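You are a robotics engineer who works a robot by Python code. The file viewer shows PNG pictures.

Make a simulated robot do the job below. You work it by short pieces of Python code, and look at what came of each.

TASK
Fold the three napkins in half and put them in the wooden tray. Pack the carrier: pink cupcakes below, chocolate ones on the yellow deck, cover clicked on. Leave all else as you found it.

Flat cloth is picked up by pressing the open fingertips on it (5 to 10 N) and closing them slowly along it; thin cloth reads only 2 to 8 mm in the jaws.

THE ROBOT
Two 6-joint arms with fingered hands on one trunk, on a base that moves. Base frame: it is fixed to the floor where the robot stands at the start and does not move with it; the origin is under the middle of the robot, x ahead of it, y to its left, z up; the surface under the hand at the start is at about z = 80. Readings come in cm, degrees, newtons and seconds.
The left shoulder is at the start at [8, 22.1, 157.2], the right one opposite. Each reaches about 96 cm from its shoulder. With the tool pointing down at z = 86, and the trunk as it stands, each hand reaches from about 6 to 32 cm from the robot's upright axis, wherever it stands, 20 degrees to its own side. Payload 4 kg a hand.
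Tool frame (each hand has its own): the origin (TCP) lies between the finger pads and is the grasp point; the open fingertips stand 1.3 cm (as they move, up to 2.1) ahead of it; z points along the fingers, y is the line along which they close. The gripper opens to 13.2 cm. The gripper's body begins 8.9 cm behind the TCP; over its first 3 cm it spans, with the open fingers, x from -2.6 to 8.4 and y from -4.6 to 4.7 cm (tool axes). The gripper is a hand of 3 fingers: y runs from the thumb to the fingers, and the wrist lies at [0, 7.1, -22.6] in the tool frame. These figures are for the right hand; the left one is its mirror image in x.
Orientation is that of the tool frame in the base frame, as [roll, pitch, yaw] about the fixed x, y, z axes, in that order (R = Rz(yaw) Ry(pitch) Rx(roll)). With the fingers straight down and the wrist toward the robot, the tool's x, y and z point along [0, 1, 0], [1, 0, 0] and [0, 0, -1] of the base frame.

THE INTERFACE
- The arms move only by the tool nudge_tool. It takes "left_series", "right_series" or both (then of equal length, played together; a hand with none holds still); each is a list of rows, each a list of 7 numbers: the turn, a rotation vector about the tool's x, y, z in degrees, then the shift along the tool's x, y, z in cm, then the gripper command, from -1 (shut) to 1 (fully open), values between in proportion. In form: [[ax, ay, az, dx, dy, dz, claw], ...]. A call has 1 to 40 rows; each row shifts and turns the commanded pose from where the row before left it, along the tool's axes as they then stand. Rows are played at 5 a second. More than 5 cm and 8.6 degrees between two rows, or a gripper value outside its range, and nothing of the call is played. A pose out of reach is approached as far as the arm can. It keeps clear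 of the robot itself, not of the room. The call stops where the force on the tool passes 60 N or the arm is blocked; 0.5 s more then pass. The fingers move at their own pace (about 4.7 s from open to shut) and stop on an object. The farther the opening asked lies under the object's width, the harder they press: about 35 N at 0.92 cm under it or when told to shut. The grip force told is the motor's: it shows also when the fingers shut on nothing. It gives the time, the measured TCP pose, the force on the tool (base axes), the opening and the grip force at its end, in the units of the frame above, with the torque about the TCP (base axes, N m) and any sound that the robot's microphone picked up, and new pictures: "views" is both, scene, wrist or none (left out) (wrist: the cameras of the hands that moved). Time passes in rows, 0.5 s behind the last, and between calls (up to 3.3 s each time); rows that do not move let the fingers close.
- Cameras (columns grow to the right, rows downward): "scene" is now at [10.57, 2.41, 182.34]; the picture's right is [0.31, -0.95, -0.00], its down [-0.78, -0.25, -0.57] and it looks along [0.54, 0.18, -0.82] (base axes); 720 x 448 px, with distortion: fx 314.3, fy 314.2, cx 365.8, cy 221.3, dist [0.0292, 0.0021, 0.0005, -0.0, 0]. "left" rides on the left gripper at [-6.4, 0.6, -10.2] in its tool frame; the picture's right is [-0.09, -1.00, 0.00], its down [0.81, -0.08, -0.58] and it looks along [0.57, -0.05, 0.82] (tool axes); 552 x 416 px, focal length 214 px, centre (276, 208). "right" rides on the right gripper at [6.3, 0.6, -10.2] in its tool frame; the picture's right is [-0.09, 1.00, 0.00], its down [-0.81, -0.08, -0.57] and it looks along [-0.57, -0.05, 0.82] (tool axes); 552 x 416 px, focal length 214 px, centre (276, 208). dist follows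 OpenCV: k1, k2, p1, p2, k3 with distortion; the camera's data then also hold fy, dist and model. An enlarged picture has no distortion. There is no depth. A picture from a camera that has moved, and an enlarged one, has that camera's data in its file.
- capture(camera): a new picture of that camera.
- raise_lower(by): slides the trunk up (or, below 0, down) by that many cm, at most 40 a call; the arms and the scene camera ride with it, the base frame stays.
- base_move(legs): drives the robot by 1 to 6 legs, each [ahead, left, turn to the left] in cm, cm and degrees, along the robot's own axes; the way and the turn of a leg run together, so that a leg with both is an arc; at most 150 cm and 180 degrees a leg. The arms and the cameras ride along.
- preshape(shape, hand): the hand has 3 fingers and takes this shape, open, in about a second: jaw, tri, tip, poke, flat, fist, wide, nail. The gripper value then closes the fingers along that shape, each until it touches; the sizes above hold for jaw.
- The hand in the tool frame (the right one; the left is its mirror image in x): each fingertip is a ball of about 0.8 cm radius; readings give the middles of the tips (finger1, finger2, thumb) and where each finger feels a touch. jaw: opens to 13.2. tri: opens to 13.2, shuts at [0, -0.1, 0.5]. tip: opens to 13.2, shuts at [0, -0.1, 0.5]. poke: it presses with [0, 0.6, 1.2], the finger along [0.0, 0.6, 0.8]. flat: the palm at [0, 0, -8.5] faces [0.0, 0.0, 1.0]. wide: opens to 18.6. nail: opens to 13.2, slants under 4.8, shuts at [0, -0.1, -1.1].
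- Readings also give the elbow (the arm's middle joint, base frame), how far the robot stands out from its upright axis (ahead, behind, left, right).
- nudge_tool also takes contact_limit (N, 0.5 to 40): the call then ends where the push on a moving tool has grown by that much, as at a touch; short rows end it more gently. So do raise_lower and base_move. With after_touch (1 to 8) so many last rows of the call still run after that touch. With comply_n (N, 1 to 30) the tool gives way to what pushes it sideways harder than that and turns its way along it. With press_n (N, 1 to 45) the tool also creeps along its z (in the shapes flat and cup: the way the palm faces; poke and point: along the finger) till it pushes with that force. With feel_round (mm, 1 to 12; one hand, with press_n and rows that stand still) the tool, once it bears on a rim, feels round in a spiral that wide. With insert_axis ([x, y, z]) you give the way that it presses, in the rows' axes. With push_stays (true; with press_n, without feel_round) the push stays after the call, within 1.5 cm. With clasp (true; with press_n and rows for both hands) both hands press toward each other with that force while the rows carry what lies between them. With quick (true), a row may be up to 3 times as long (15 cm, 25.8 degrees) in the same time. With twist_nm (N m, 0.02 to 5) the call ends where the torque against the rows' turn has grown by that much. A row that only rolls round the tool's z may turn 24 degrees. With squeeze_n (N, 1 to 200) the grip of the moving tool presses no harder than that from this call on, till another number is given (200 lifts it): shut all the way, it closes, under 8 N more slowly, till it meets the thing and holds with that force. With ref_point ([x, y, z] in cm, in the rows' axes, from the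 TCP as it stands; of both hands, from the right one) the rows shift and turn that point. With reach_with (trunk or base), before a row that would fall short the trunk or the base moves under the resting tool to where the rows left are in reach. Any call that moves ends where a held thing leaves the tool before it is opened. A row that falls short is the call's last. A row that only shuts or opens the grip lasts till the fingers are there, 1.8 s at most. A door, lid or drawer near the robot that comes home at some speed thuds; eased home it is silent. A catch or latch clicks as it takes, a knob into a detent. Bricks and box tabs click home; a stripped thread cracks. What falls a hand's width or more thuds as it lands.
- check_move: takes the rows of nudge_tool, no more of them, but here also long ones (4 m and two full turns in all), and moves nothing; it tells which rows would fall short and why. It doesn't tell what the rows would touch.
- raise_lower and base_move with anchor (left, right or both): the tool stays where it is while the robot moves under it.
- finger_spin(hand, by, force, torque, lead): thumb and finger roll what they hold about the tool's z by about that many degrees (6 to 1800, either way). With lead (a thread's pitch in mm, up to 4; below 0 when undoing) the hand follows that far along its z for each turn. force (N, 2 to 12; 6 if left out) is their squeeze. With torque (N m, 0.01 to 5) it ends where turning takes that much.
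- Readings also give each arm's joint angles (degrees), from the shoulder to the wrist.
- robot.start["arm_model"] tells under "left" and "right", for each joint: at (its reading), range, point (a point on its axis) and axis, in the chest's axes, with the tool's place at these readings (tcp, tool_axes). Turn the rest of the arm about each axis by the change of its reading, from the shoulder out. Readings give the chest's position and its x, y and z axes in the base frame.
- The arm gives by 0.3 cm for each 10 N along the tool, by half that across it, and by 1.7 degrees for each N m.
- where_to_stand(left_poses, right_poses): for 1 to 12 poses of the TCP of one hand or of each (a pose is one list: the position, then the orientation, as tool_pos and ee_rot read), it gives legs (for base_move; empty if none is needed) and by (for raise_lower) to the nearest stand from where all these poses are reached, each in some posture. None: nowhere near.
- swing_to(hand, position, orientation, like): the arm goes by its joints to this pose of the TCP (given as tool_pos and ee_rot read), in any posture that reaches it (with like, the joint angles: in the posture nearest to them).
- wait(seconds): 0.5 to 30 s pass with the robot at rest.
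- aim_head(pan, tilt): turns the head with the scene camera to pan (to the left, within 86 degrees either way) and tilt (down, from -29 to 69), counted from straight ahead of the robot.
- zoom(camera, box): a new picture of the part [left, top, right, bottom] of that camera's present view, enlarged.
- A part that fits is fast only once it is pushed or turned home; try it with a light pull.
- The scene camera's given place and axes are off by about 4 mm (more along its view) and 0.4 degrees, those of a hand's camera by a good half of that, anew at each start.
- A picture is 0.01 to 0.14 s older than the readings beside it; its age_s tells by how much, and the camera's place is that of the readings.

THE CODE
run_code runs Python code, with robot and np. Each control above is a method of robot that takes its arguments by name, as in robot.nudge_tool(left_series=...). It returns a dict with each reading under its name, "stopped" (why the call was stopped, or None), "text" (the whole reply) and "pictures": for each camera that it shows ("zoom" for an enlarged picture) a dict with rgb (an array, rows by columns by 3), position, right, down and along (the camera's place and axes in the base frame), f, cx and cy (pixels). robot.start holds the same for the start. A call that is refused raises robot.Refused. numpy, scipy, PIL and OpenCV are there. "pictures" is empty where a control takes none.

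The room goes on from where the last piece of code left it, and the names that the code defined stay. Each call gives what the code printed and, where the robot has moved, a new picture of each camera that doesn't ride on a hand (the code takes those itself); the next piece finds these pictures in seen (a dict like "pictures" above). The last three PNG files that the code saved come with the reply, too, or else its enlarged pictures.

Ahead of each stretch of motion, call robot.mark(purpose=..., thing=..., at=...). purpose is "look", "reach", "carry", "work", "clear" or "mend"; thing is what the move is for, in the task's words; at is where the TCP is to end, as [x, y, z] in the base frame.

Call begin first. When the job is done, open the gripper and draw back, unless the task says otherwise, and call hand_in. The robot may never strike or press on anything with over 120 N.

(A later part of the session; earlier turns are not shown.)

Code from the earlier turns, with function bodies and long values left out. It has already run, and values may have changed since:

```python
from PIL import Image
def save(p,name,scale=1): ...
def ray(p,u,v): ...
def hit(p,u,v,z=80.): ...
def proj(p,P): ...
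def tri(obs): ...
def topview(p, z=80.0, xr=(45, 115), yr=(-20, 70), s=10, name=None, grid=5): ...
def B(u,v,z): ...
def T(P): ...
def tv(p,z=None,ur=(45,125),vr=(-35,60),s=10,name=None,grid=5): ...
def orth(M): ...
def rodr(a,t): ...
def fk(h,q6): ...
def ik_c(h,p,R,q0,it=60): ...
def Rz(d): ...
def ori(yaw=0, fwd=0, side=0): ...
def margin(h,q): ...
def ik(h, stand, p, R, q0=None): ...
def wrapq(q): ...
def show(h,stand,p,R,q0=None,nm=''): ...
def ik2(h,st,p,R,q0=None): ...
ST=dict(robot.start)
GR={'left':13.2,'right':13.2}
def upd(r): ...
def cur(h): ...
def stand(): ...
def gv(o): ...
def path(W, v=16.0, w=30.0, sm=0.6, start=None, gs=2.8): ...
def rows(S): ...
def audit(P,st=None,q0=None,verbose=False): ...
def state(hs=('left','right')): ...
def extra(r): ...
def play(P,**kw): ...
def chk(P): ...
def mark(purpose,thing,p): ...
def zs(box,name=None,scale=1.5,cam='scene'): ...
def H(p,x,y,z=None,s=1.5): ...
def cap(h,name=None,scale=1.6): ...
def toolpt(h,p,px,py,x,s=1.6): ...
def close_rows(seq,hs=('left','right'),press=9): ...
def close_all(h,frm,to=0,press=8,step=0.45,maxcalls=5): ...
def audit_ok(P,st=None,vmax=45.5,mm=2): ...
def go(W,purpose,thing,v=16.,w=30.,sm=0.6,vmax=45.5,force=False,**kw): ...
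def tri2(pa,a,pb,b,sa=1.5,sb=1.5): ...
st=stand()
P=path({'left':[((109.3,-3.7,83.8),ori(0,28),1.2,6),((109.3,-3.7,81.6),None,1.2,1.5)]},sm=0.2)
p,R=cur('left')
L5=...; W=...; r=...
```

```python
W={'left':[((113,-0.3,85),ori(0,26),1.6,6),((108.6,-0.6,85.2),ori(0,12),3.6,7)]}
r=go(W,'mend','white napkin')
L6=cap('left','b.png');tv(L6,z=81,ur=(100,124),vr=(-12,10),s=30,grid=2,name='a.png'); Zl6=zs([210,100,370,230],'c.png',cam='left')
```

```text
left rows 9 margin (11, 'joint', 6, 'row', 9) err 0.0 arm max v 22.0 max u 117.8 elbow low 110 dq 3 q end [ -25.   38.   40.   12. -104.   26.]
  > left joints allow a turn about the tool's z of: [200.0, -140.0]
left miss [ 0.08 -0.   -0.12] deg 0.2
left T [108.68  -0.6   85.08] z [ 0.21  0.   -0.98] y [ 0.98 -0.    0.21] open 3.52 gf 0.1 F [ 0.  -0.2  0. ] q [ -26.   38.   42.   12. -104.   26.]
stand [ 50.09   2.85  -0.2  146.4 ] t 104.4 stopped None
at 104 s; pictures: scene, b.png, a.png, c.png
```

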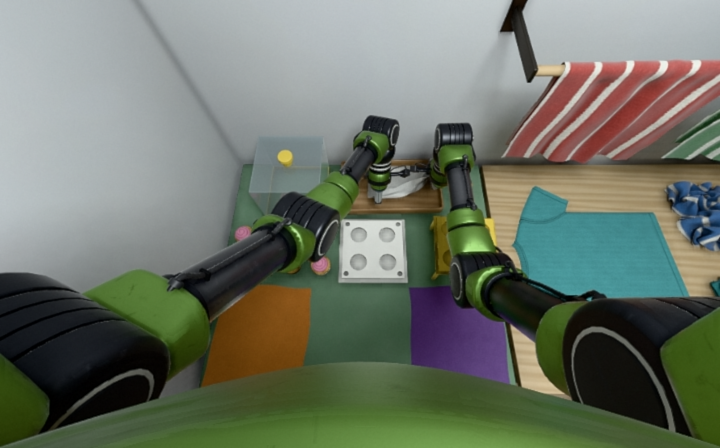

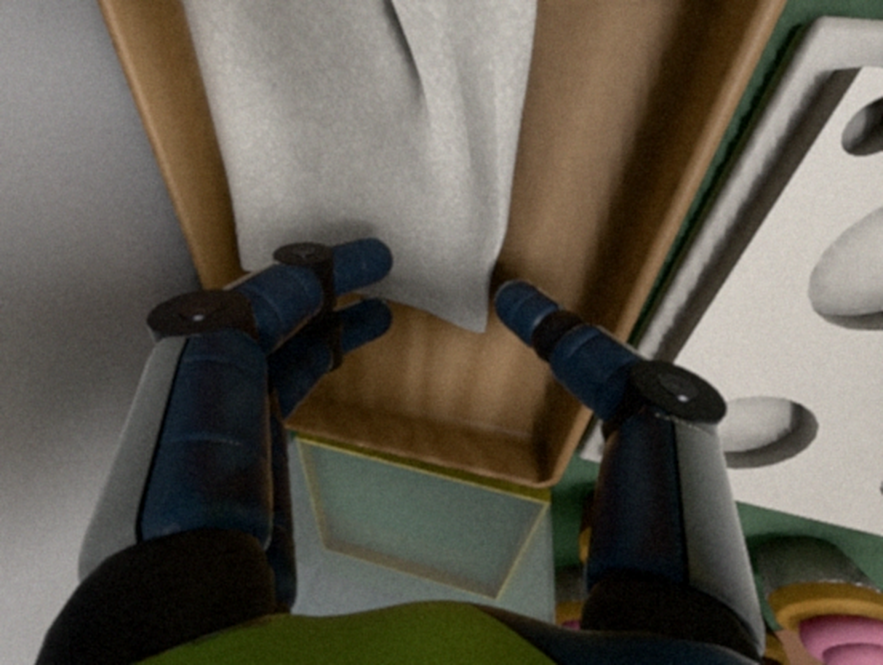

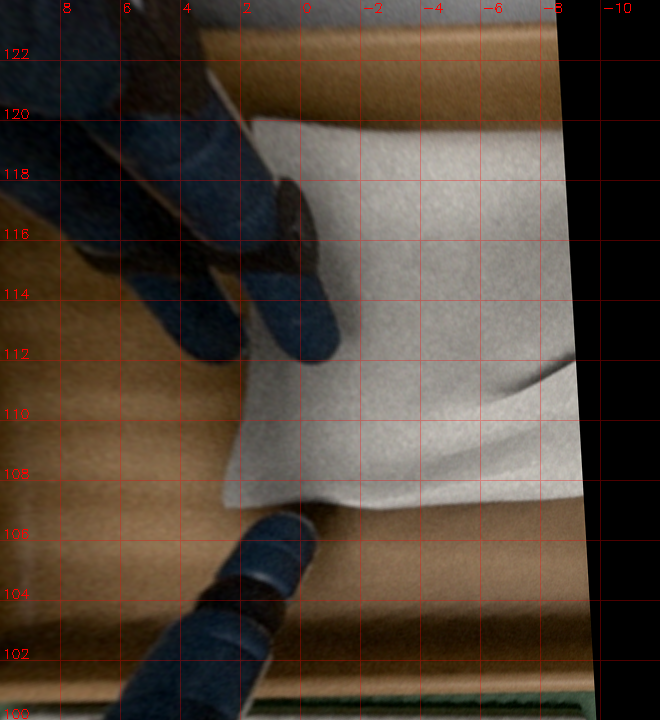

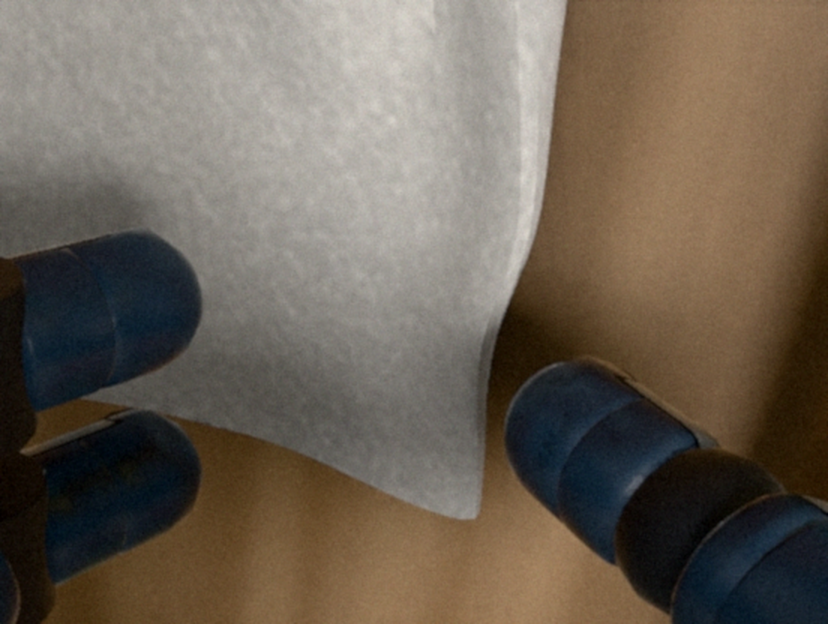

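```python
W={'left':[((108.6,-0.6,82.35),ori(0,8),3.0,4)]}
r=go(W,'mend','white napkin',contact_limit=4)
p,R=cur('left')
W={'left':[((108.1,-0.6,p[2]-0.1),ori(0,8),1.4,0.7),((107.75,-0.6,p[2]-0.2),ori(0,8),0,0.6)]}
r=go(W,'mend','white napkin',sm=0.2)
r=upd(robot.nudge_tool(left_series=[[0,0,0,0,0,0,-1]]*2)); extra(r); GR['left']=0; state(); print(ST['left_fingertips'])
L6=cap('left','b.png');Zl6=zs([210,100,370,230],'c.png',cam='left')
```

```text
left rows 7 margin (6, 'joint', 4, 'row', 5) err 1.1 arm max v 21.5 max u 119.0 elbow low 111 dq 14 q end [-25.  51.  10.  13. -90.  22.]
NOT PLAYED
left rows 9 margin (11, 'joint', 6, 'row', 7) err 0.0 arm max v 21.5 max u 118.9 elbow low 111 dq 2 q end [ -25.   41.   33.   14. -104.   25.]
  > left joints allow a turn about the tool's z of: [200.0, -140.0]
left miss [0.04 0.04 0.05] deg 0.3
left T [107.79  -0.56  84.93] z [ 0.14  0.01 -0.99] y [ 0.99 -0.    0.14] open 0.0 gf 11.4 F [ 0.  -0.9  0. ] q [ -26.   40.   36.   13. -105.   26.]
stand [ 50.1    2.84  -0.2  146.4 ] t 106.8 stopped None
  > left_mean force: [0.72, -0.57, 0.13]
  > right_mean force: [0.82, -0.57, 0.17]
  > left joints allow a turn about the tool's z of: [200.0, -140.0]
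left T [107.78  -0.55  84.92] z [ 0.14  0.01 -0.99] y [ 0.99 -0.    0.14] open 0.0 gf 3.0 F [ 0.5 -0.4  0.3] q [ -26.   40.   36.   13. -105.   26.]
right T [112.94 -17.6   86.79] z [ 0.5  -0.   -0.87] y [0.87 0.   0.5 ] open 0.0 gf 35.3 F [ 0.5 -0.7  0.4] q [  -2.   18.   75.    0. -103.    2.]
stand [ 50.1    2.84  -0.2  146.4 ] t 107.9 stopped None
[[-1.16, 0.47, 0.39], [1.19, 0.32, 0.39], [-0.03, -0.12, 0.06]]
at 108 s; pictures: scene, b.png, c.png
```

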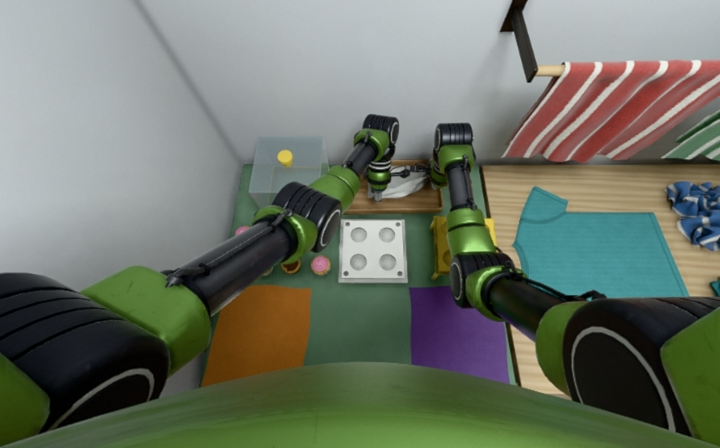

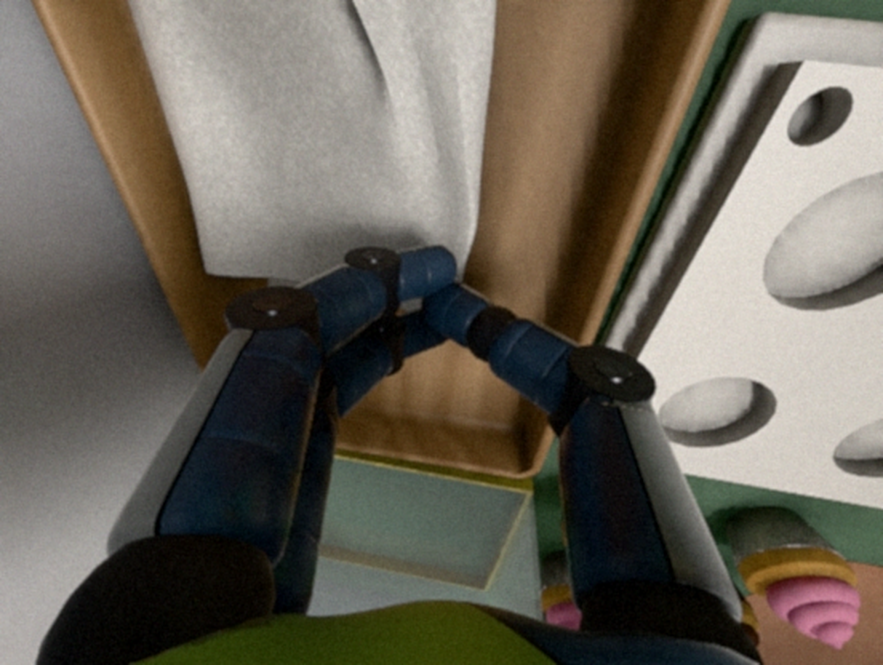

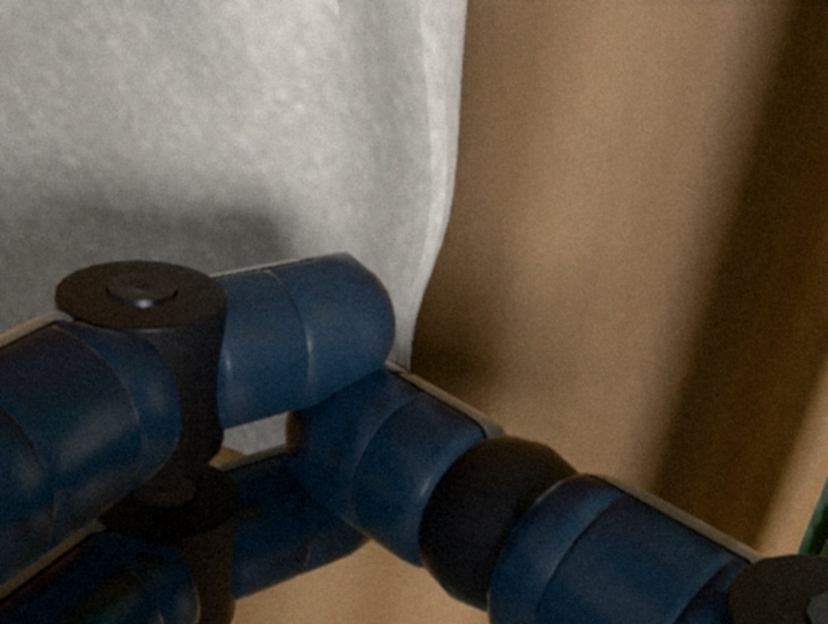

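```python
class NotPlayed(Exception): pass
def go(W,purpose,thing,v=16.,w=30.,sm=0.6,vmax=45.5,force=False,**kw):
    P=path(W,v=v,w=w,sm=sm); audit(P)
    if audit_ok(P,vmax=vmax) or force:
        mark(purpose,thing,next(iter(P.values()))[-1][0]); return play(P,**kw)
    raise NotPlayed()
r=upd(robot.raise_lower(by=-3,anchor='both')); extra(r)
W={'left':[((108.6,-0.6,84.3),ori(0,9),3.0,1),((108.6,-0.6,82.4),ori(0,9),3.0,3)]}
r=go(W,'mend','white napkin',contact_limit=4)
print(ST['left_fingertips'])
L6=cap('left','b.png');Zl6=zs([210,100,370,230],'c.png',cam='left')
```

```text
left rows 12 margin (4, 'joint', 6, 'row', 2) err 0.0 arm max v 21.6 max u 119.1 elbow low 109 dq 2 q end [ -25.   42.   33.   13. -103.   25.]
  > left_touch: [-, -, [0.09, -2.58, 1.44]]
  > left joints allow a turn about the tool's z of: [200.0, -140.0]
left miss [-0.    0.03  0.08] deg 0.5
left T [108.6   -0.57  82.48] z [ 0.15 -0.   -0.99] y [0.99 0.01 0.15] open 2.88 gf 0.0 F [ 0.6 -0.1  2.3] q [ -25.   41.   36.   13. -105.   26.]
stand [ 50.06   2.85  -0.2  143.46] t 112.4 stopped None
[[-1.2, 2.34, 0.48], [1.23, 2.29, 0.57], [0.04, -2.37, 0.37]]
at 112 s; pictures: scene, b.png, c.png
```

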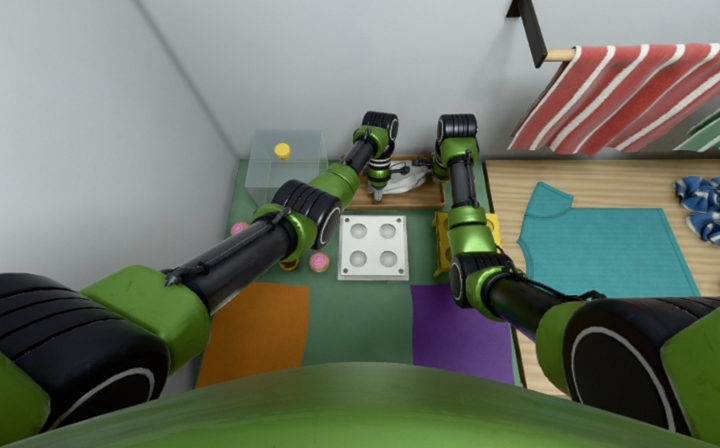

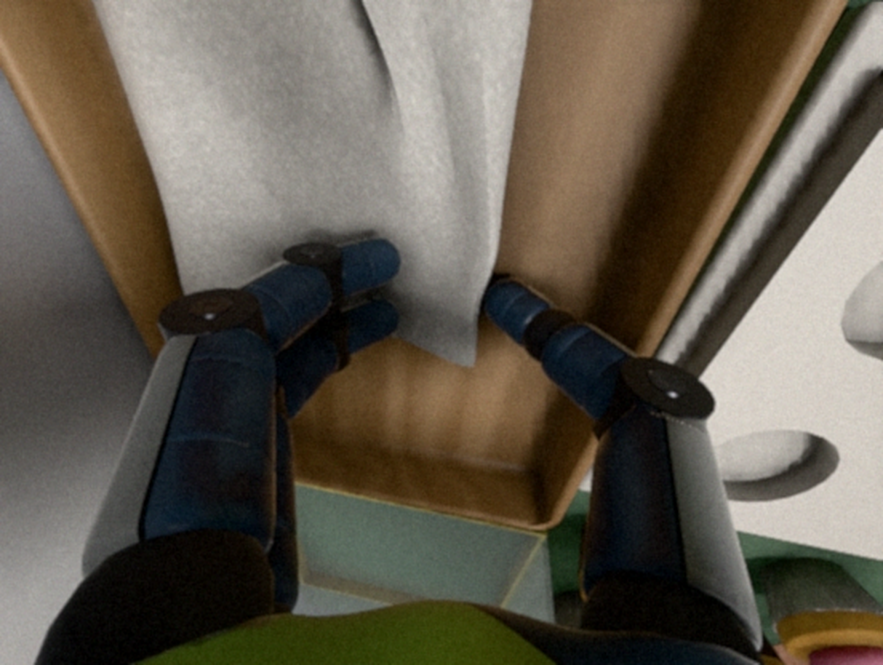

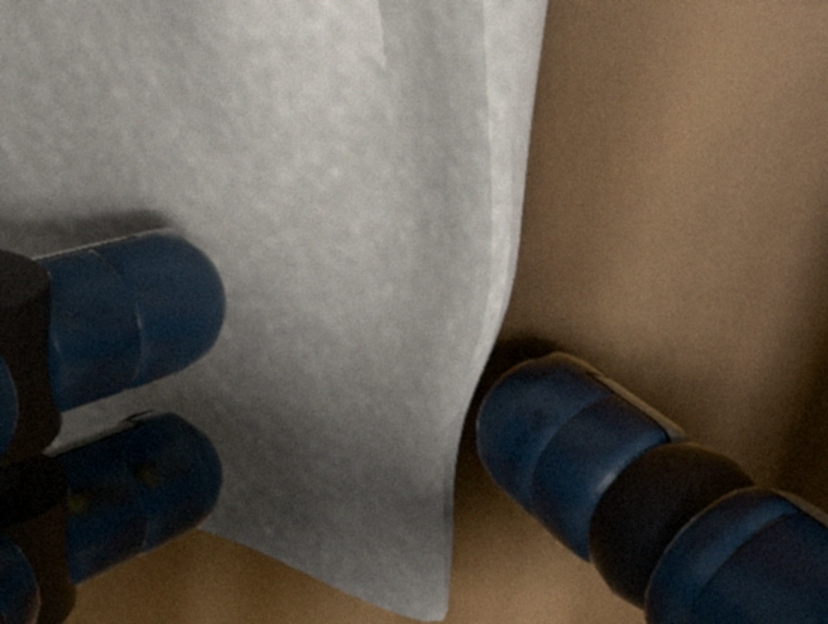

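```python
W={'left':[((108.1,-0.6,82.33),ori(0,9),1.4,0.7),((107.8,-0.6,82.22),ori(0,9),0,0.6)]}
r=go(W,'mend','white napkin',sm=0.2)
r=upd(robot.nudge_tool(left_series=[[0,0,0,0,0,0,-1]]*2)); extra(r); GR['left']=0; state(); print(ST['left_fingertips'])
L6=cap('left','b.png');Zl6=zs([210,100,370,230],'c.png',cam='left')
```

```text
left rows 8 margin (10, 'joint', 6, 'row', 6) err 0.0 arm max v 21.3 max u 119.1 elbow low 109 dq 1 q end [ -25.   40.   37.   13. -105.   26.]
  > left joints allow a turn about the tool's z of: [200.0, -140.0]
left miss [ 0.02  0.01 -0.13] deg 0.3
left T [107.82  -0.59  82.09] z [ 0.15 -0.   -0.99] y [ 0.99 -0.    0.15] open 1.0 gf 34.9 F [ 0.9 -0.1  0.6] q [ -26.   39.   38.   13. -106.   26.]
stand [ 50.09   2.84  -0.2  143.45] t 114.5 stopped None
  > left_mean force: [1.08, 0.09, 0.21]
  > right_mean force: [0.95, -0.2, 0.4]
  > left joints allow a turn about the tool's z of: [200.0, -140.0]
left T [107.82  -0.59  82.1 ] z [ 0.15 -0.   -0.99] y [ 0.99 -0.    0.15] open 1.0 gf 34.7 F [ 1.2 -0.2  0.3] q [ -26.   39.   38.   13. -106.   26.]
right T [112.95 -17.61  86.75] z [ 0.5  -0.   -0.87] y [0.87 0.   0.5 ] open 0.0 gf 35.0 F [ 0.5 -0.6  0.3] q [  -2.   18.   80.    0. -108.    2.]
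stand [ 50.09   2.84  -0.2  143.45] t 114.9 stopped None
[[-1.22, 0.47, 0.14], [1.13, 0.51, 0.24], [0.02, -0.43, -0.14]]
at 115 s; pictures: scene, b.png, c.png
```

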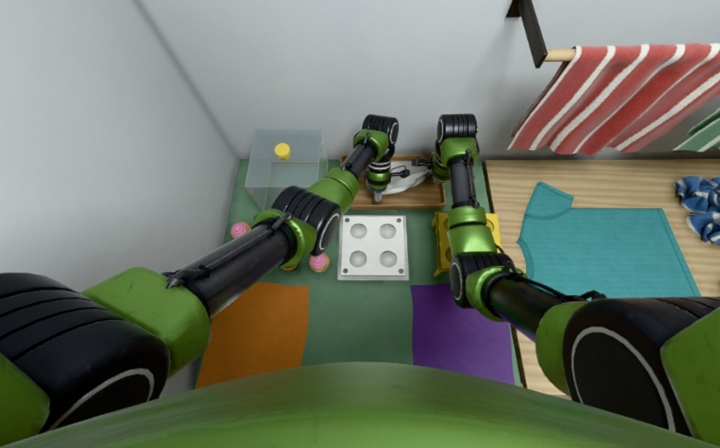

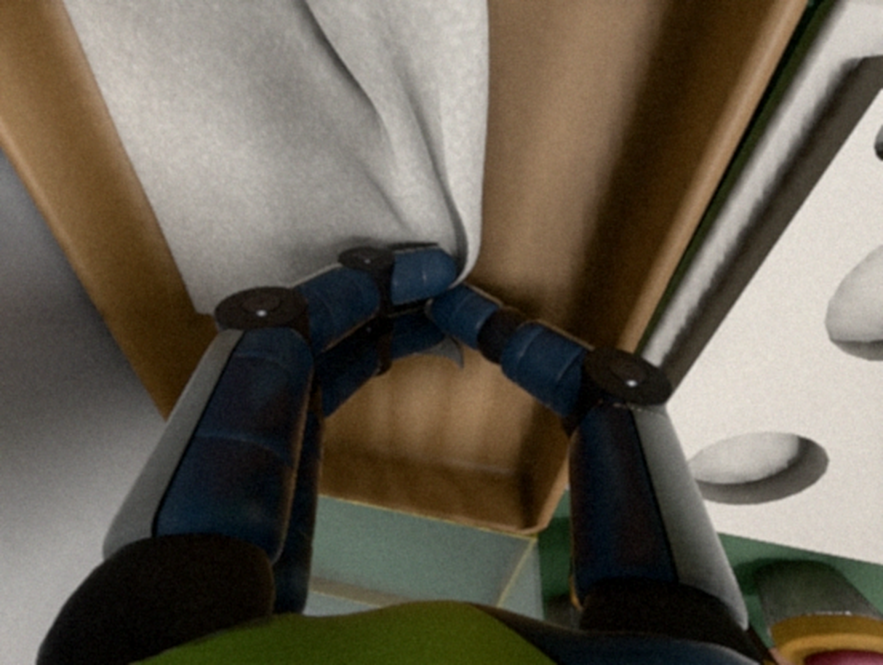

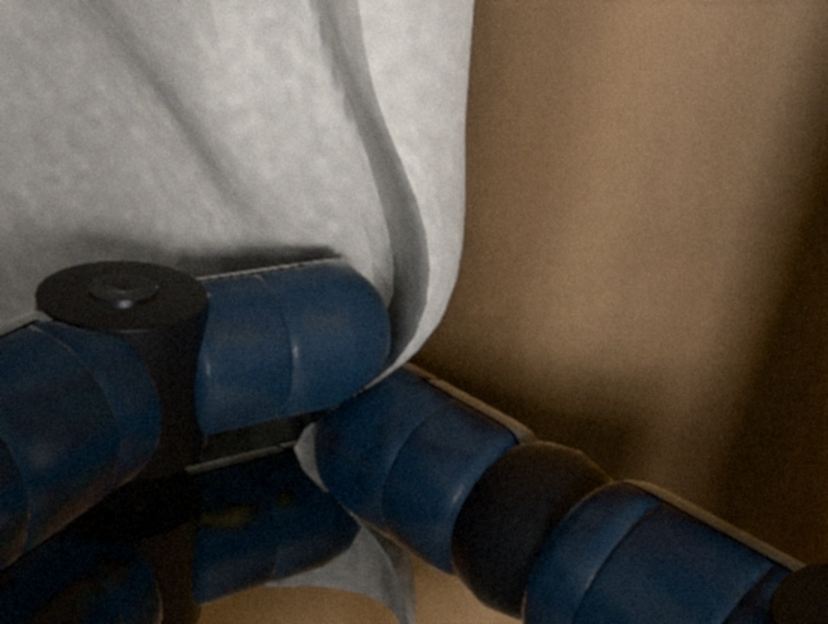

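```python
mark('mend','white napkin',(101,4.6,96))
r=upd(robot.raise_lower(by=3.5)); extra(r); state()
W={'left':[((108,2,90),ori(0,27),0),((106,4,96),ori(0,42),0),((101,4.6,96.5),ori(0,44),0)],
   'right':[((110.5,-16.5,91),ori(0,35),0),((106.5,-15.5,96),ori(0,43),0),((101,-15,96.5),ori(0,45),0)]}
r=go(W,'mend','white napkin',v=9)
L6=cap('left','a.png');R6=cap('right','b.png');Z6=zs([320,160,450,260],'c.png')
```

```text
left T [107.9   -0.61  85.55] z [ 0.16 -0.   -0.99] y [ 0.99 -0.    0.16] open 0.97 gf 35.0 F [-0.4 -0.3 -0.1] q [ -26.   39.   39.   13. -105.   26.]
right T [113.   -17.59  90.22] z [ 0.5  -0.   -0.87] y [0.87 0.   0.5 ] open 0.0 gf 35.2 F [ 0.5 -0.9  0.1] q [  -2.   18.   80.    0. -108.    2.]
stand [ 50.14   2.83  -0.2  146.93] t 116.1 stopped None
left rows 13 margin (7, 'joint', 6, 'row', 5) err 0.0 arm max v 30.2 max u 118.3 elbow low 102 dq 11 q end [ -32.    2.  108.   -2. -106.   31.]
right rows 13 margin (8, 'joint', 6, 'row', 1) err 0.0 arm max v -8.0 max u 114.9 elbow low 101 dq 5 q end [  -8.   -7.  117.   -1. -105.    7.]
  > left joints allow a turn about the tool's z of: [210.0, -130.0]
  > right joints allow a turn about the tool's z of: [160.0, -180.0]
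left miss [-0.11 -0.02  0.05] deg 0.2
right miss [-0.09  0.01  0.08] deg 0.2
left T [100.89   4.58  96.55] z [ 0.69  0.   -0.72] y [ 0.72 -0.    0.69] open 0.95 gf 35.2 F [-0.  -1.7 -0.1] q [ -32.    2.  108.   -2. -107.   31.]
right T [100.91 -14.99  96.58] z [ 0.71  0.   -0.71] y [ 0.71 -0.    0.71] open 0.0 gf 34.8 F [1.3 0.1 0.5] q [  -7.   -7.  118.   -1. -106.    7.]
stand [ 49.89   2.88  -0.2  146.93] t 120.1 stopped None
at 120 s; pictures: scene, a.png, b.png, c.png
```

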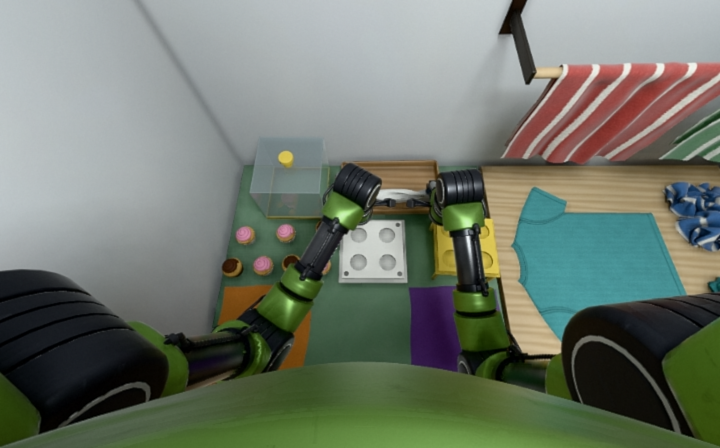

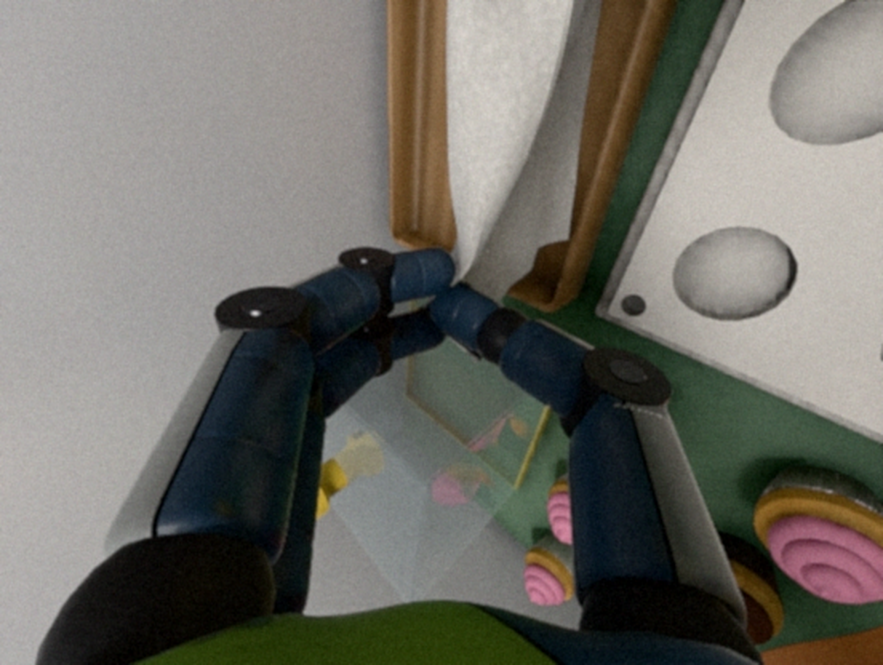

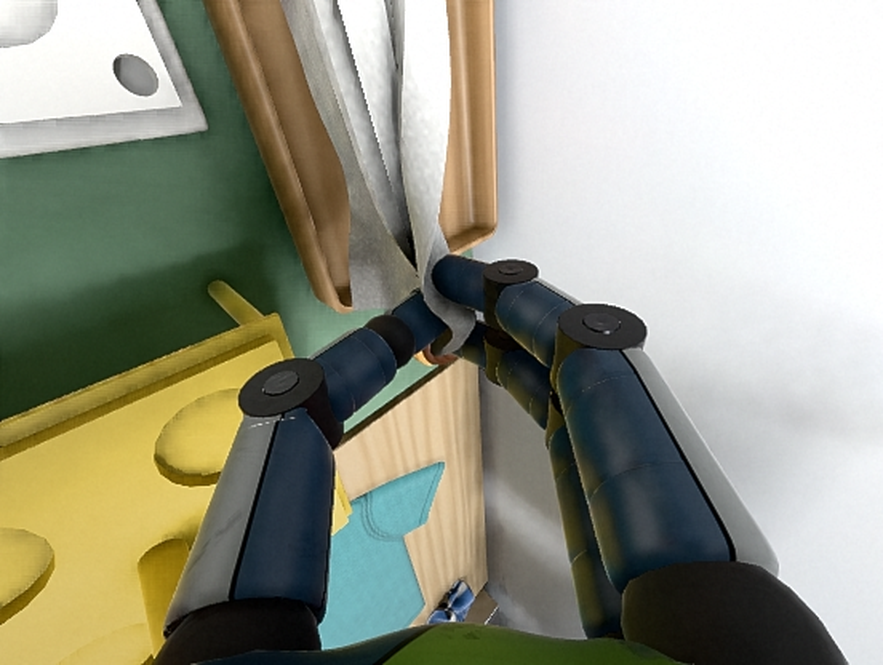

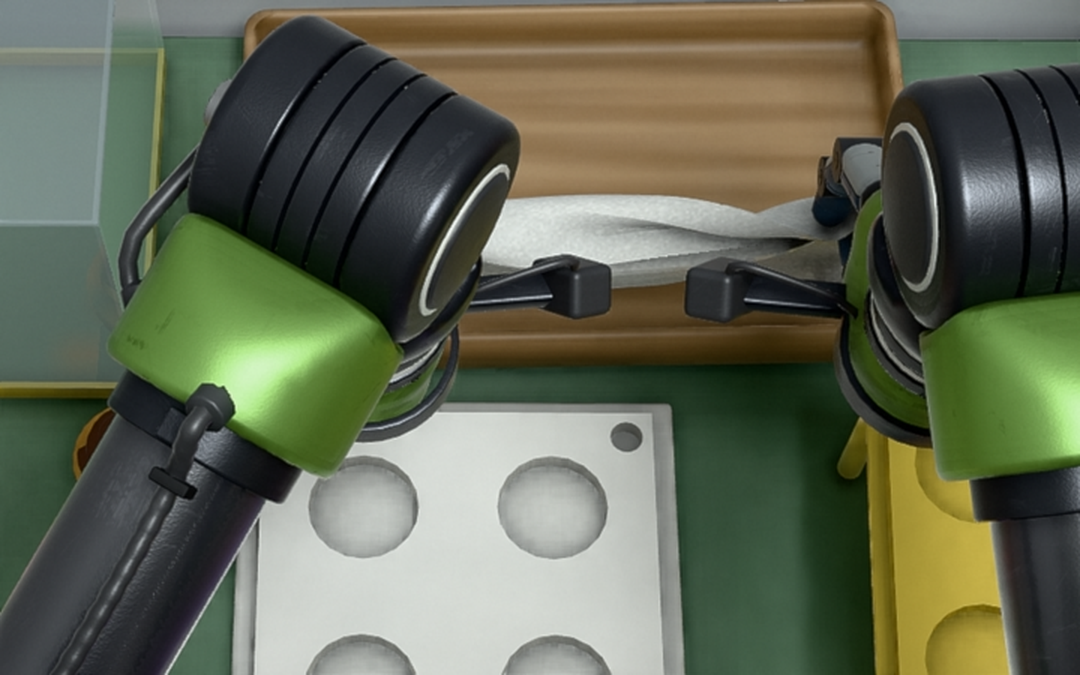

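```python
Zr6=zs([170,60,350,230],'a.png',cam='right');Zl6=zs([240,40,420,230],'b.png',cam='left');Zs6=zs([372,180,442,215],'c.png')
def atu(p,x,y,us,s=1.5):
    o,d=ray(p,x/s,y/s);o=T(o);d=T(d); return [(o+d*(u-o[0])/d[0]).round(1).tolist() for u in us]
print('bottom mid',atu(Z6,620,287,(100,101,102)))
print('R near corner',atu(R6,352,308,(100,101,102),1.6))
print('L near corner',atu(L6,570,240,(100,101,102),1.6), atu(L6,538,246,(100,101,102),1.6))
```

```text
bottom mid [[100.0, -5.8, 91.4], [101.0, -6.0, 89.4], [102.0, -6.2, 87.5]]
R near corner [[100.0, -16.1, 91.7], [101.0, -17.3, 89.6], [102.0, -18.6, 87.5]]
L near corner [[100.0, 3.1, 89.4], [101.0, 3.9, 86.8], [102.0, 4.7, 84.3]] [[100.0, 2.7, 92.3], [101.0, 3.5, 90.2], [102.0, 4.3, 88.2]]
at 120 s; pictures: a.png, b.png, c.png
```

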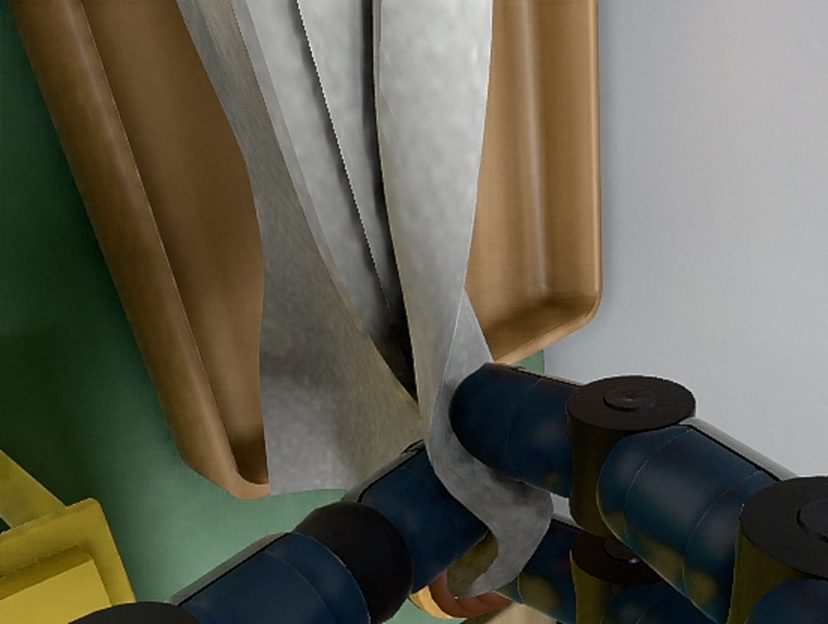

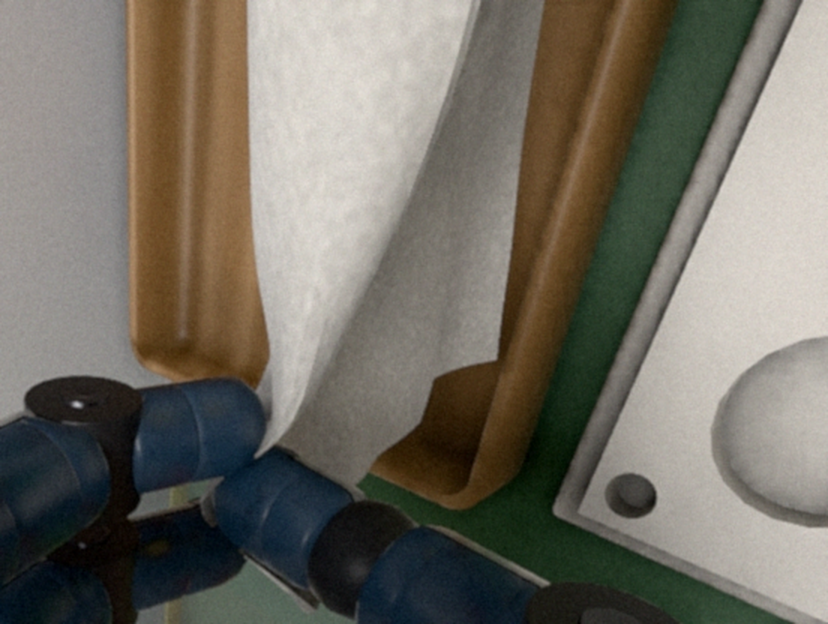

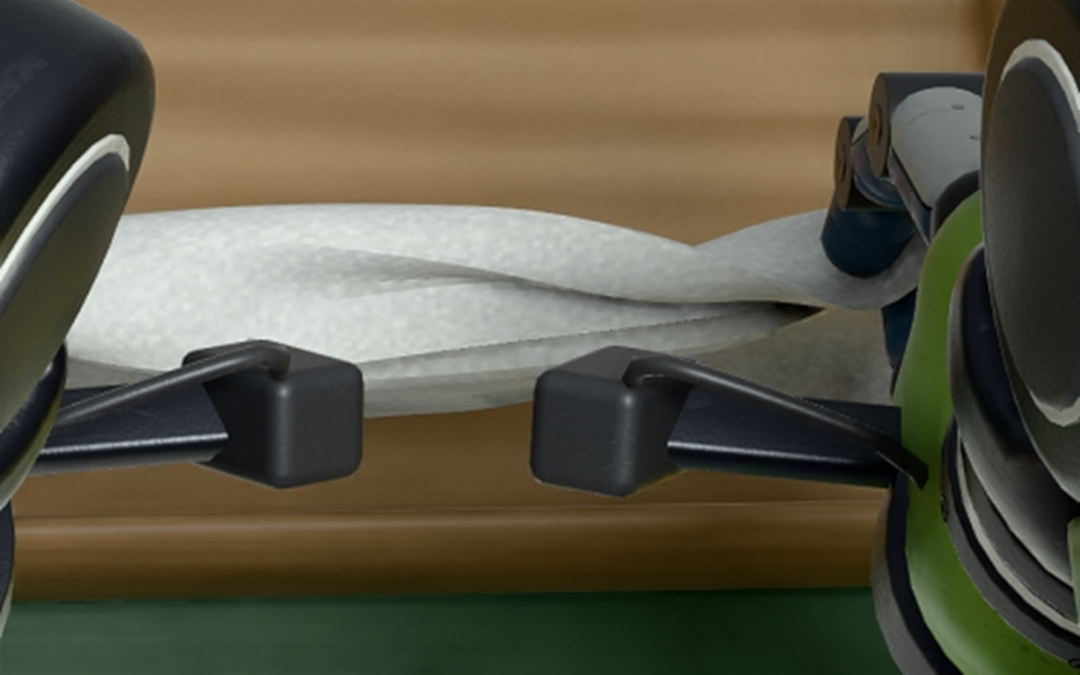

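```python
W={'left':[((99.5,4.6,94.5),ori(0,42),0),((104,4.6,91.5),ori(0,38),0),((110,4.6,87.5),ori(0,33),0),((114.5,4.6,84.3),ori(0,31),0),((116.8,4.6,83.2),ori(0,30),0,5)],
   'right':[((99.5,-15,93.5),ori(0,43),0),((104,-15,89.5),ori(0,37),0),((109,-15,86),ori(0,32),0),((113,-15,83.8),ori(0,28),0),((115.3,-15,83.1),ori(0,26),0,5)]}
r=go(W,'mend','white napkin',v=8)
L6=cap('left','a.png');R6=cap('right','b.png');Z6=zs([330,150,450,230],'c.png')
```

```text
left rows 20 margin (8, 'joint', 6, 'row', 0) err 0.0 arm max v 30.4 max u 118.6 elbow low 102 dq 6 q end [-20.  38.  34.   4. -82.  20.]
right rows 20 margin (10, 'joint', 6, 'row', 1) err 0.0 arm max v -8.0 max u 118.8 elbow low 101 dq 5 q end [ -5.  29.  51.   1. -94.   4.]
  > left joints allow a turn about the tool's z of: [190.0, -140.0]
  > right joints allow a turn about the tool's z of: [160.0, -170.0]
left miss [ 0.13 -0.03 -0.04] deg 0.3
right miss [0.02 0.   0.04] deg 0.0
left T [116.93   4.57  83.16] z [ 0.51  0.   -0.86] y [ 0.86 -0.    0.51] open 0.95 gf 34.9 F [-0.7 -1.7  0. ] q [-21.  37.  38.   3. -84.  20.]
right T [115.32 -15.    83.14] z [ 0.44 -0.   -0.9 ] y [ 0.9  -0.    0.44] open 0.0 gf 34.9 F [0.7 0.8 1.3] q [ -4.  27.  54.   1. -96.   4.]
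stand [ 50.11   2.87  -0.2  146.93] t 124.6 stopped None
at 125 s; pictures: scene, a.png, b.png, c.png
```

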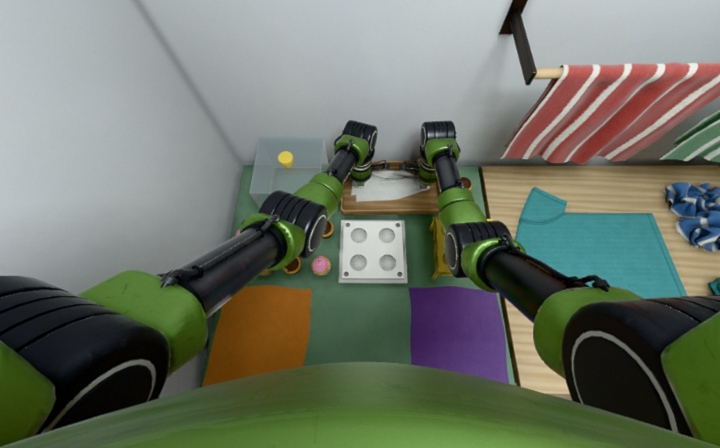

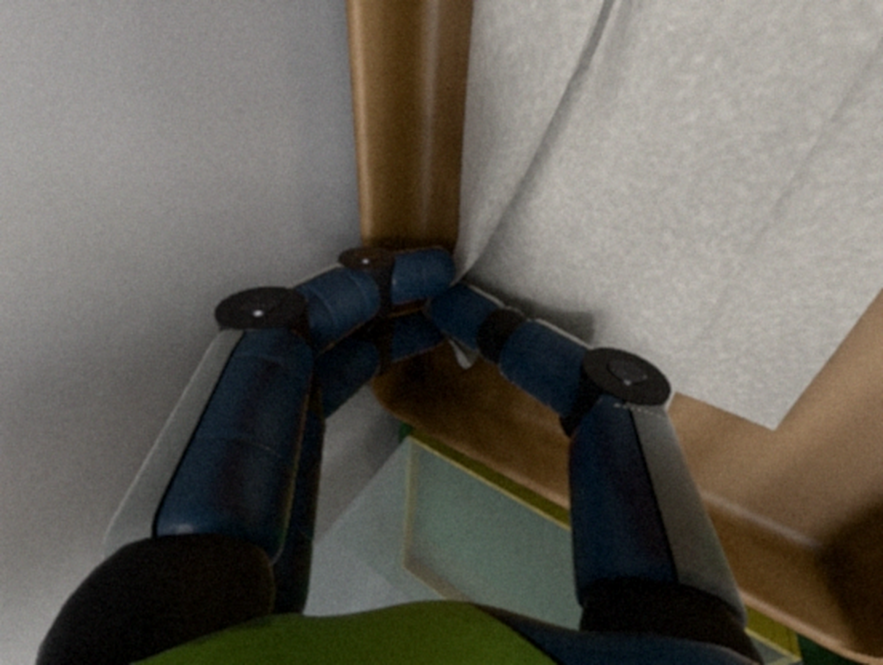

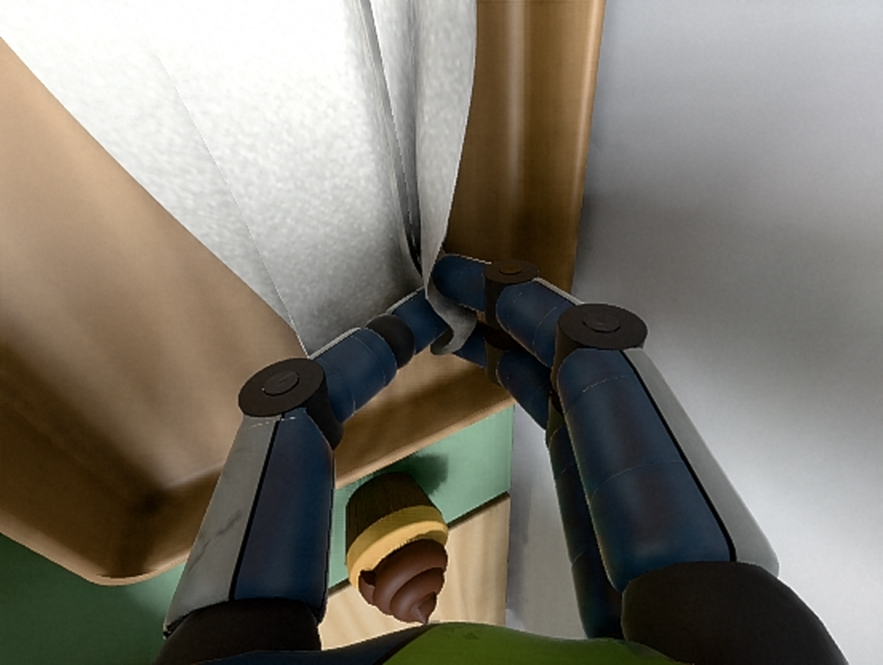

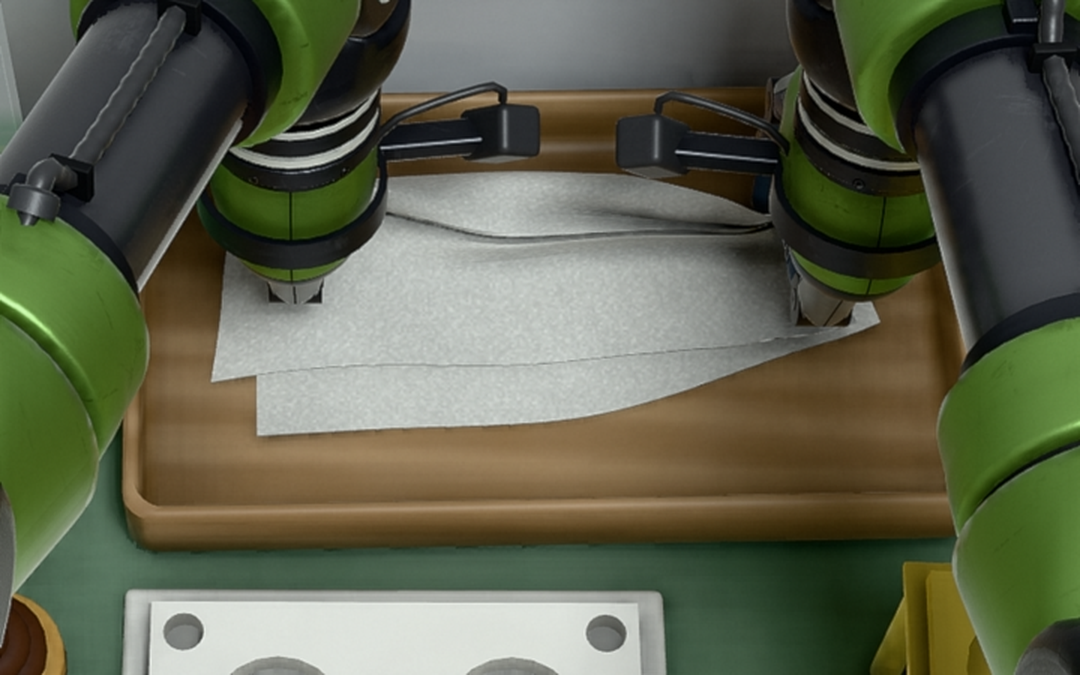

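```python
mark('mend','white napkin',(113,5,90))
W={'left':[((116.3,4.6,83.7),ori(0,29),2.4,1),((115.5,4.6,87),ori(0,30),3.5,6),((108,6,93),ori(0,36),4.5,10)],
   'right':[((115.3,-15,83.6),ori(0,25),2.6,1),((114.8,-15,87),ori(0,27),3.5,6),((109,-16,91),ori(0,32),4.5,10)]}
r=go(W,'mend','white napkin',v=8)
L7=cap('left','a.png');R7=cap('right','b.png');Z7=zs([330,150,450,230],'c.png')
```

```text
left rows 15 margin (8, 'joint', 6, 'row', 15) err 0.0 arm max v 27.8 max u 118.6 elbow low 103 dq 8 q end [ -24.   14.   89.    2. -107.   24.]
right rows 15 margin (6, 'joint', 6, 'row', 15) err 0.0 arm max v -8.0 max u 119.1 elbow low 103 dq 5 q end [  -4.   12.   89.    1. -109.    4.]
  > left joints allow a turn about the tool's z of: [200.0, -140.0]
  > right joints allow a turn about the tool's z of: [160.0, -170.0]
left miss [0.02 0.04 0.03] deg 0.5
right miss [ 0.01  0.03 -0.03] deg 0.1
left T [108.02   6.04  93.03] z [ 0.58  0.   -0.81] y [ 0.81 -0.    0.58] open 4.35 gf 0.0 F [ 0.3 -0.6 -0.9] q [ -24.   14.   90.    2. -107.   24.]
right T [109.01 -15.97  90.97] z [ 0.53 -0.   -0.85] y [0.85 0.   0.53] open 4.35 gf 0.1 F [ 0.9 -0.6  0.2] q [  -4.   11.   90.    0. -109.    4.]
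stand [ 50.     2.89  -0.2  146.93] t 128.7 stopped None
at 129 s; pictures: scene, a.png, b.png, c.png
```

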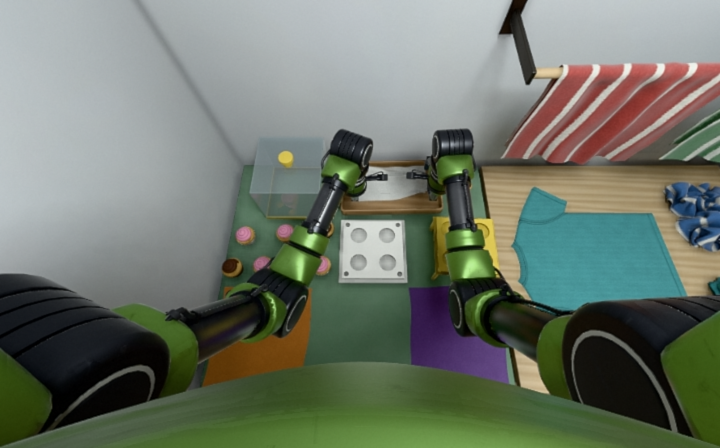

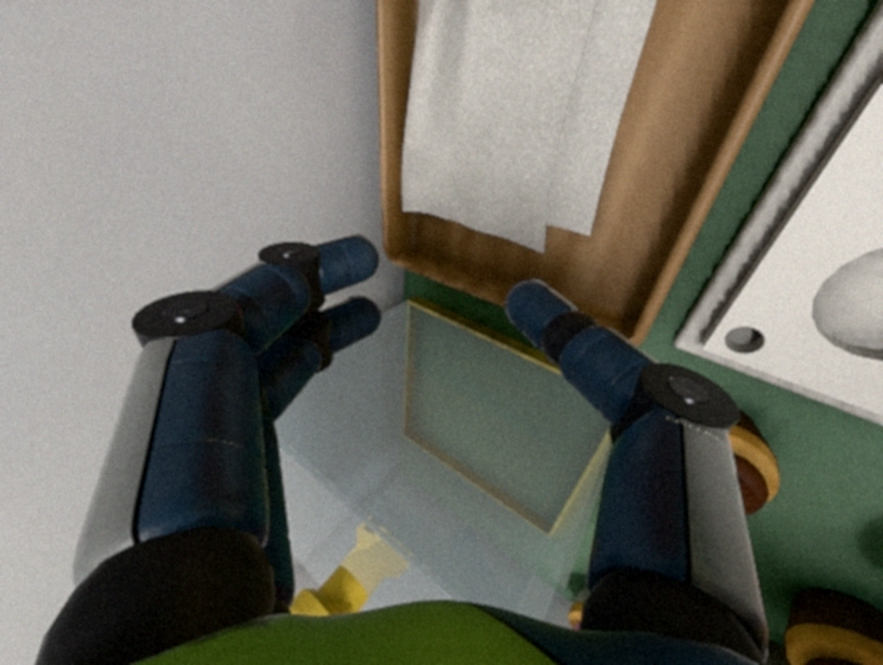

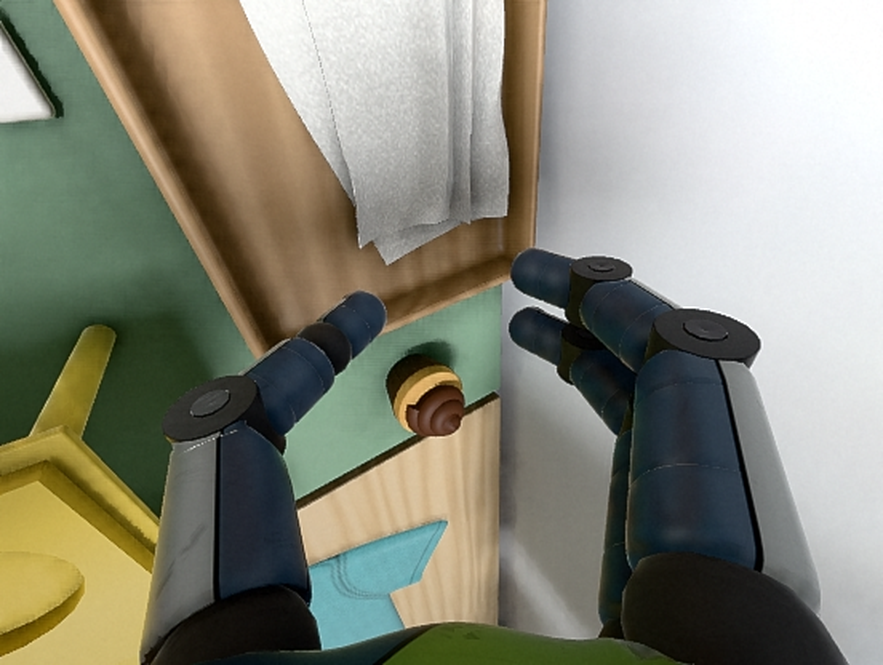

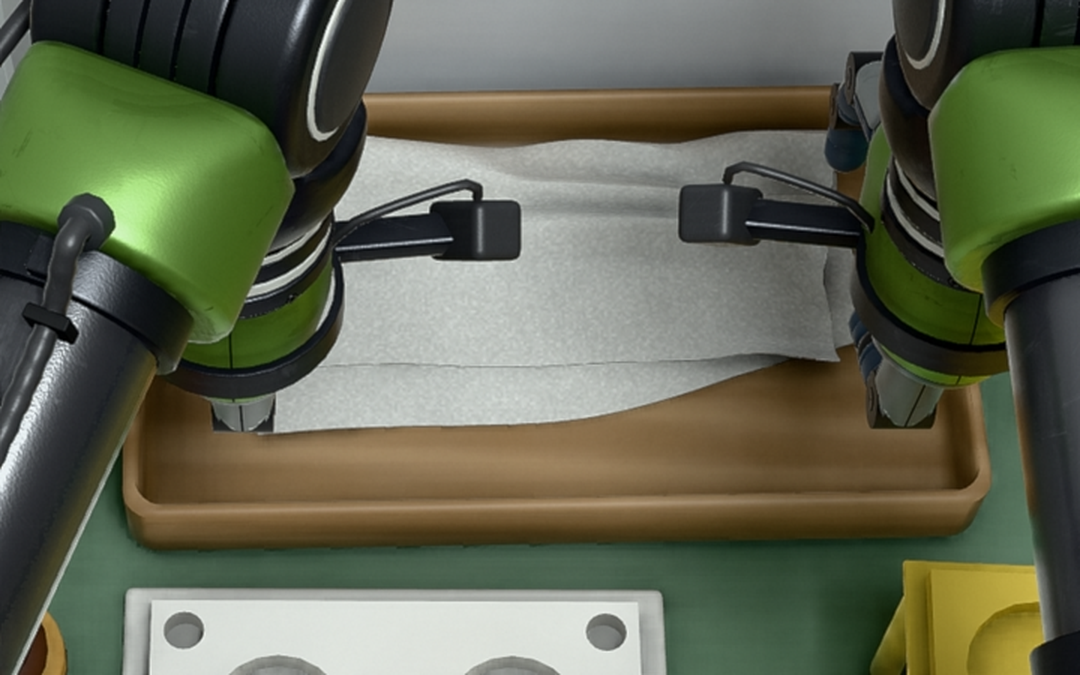

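```python
a=tv(L7,z=81,ur=(100,124),vr=(-6,12),s=25,grid=2);b=tv(R7,z=81,ur=(100,124),vr=(-24,-6),s=25,grid=2)
Image.fromarray(np.hstack([a,b])).save('a.png')
Zr7=zs([190,60,350,190],'b.png',cam='right'); Zl7=zs([230,50,420,190],'c.png',cam='left')
```

```text
at 129 s; pictures: a.png, b.png, c.png
```

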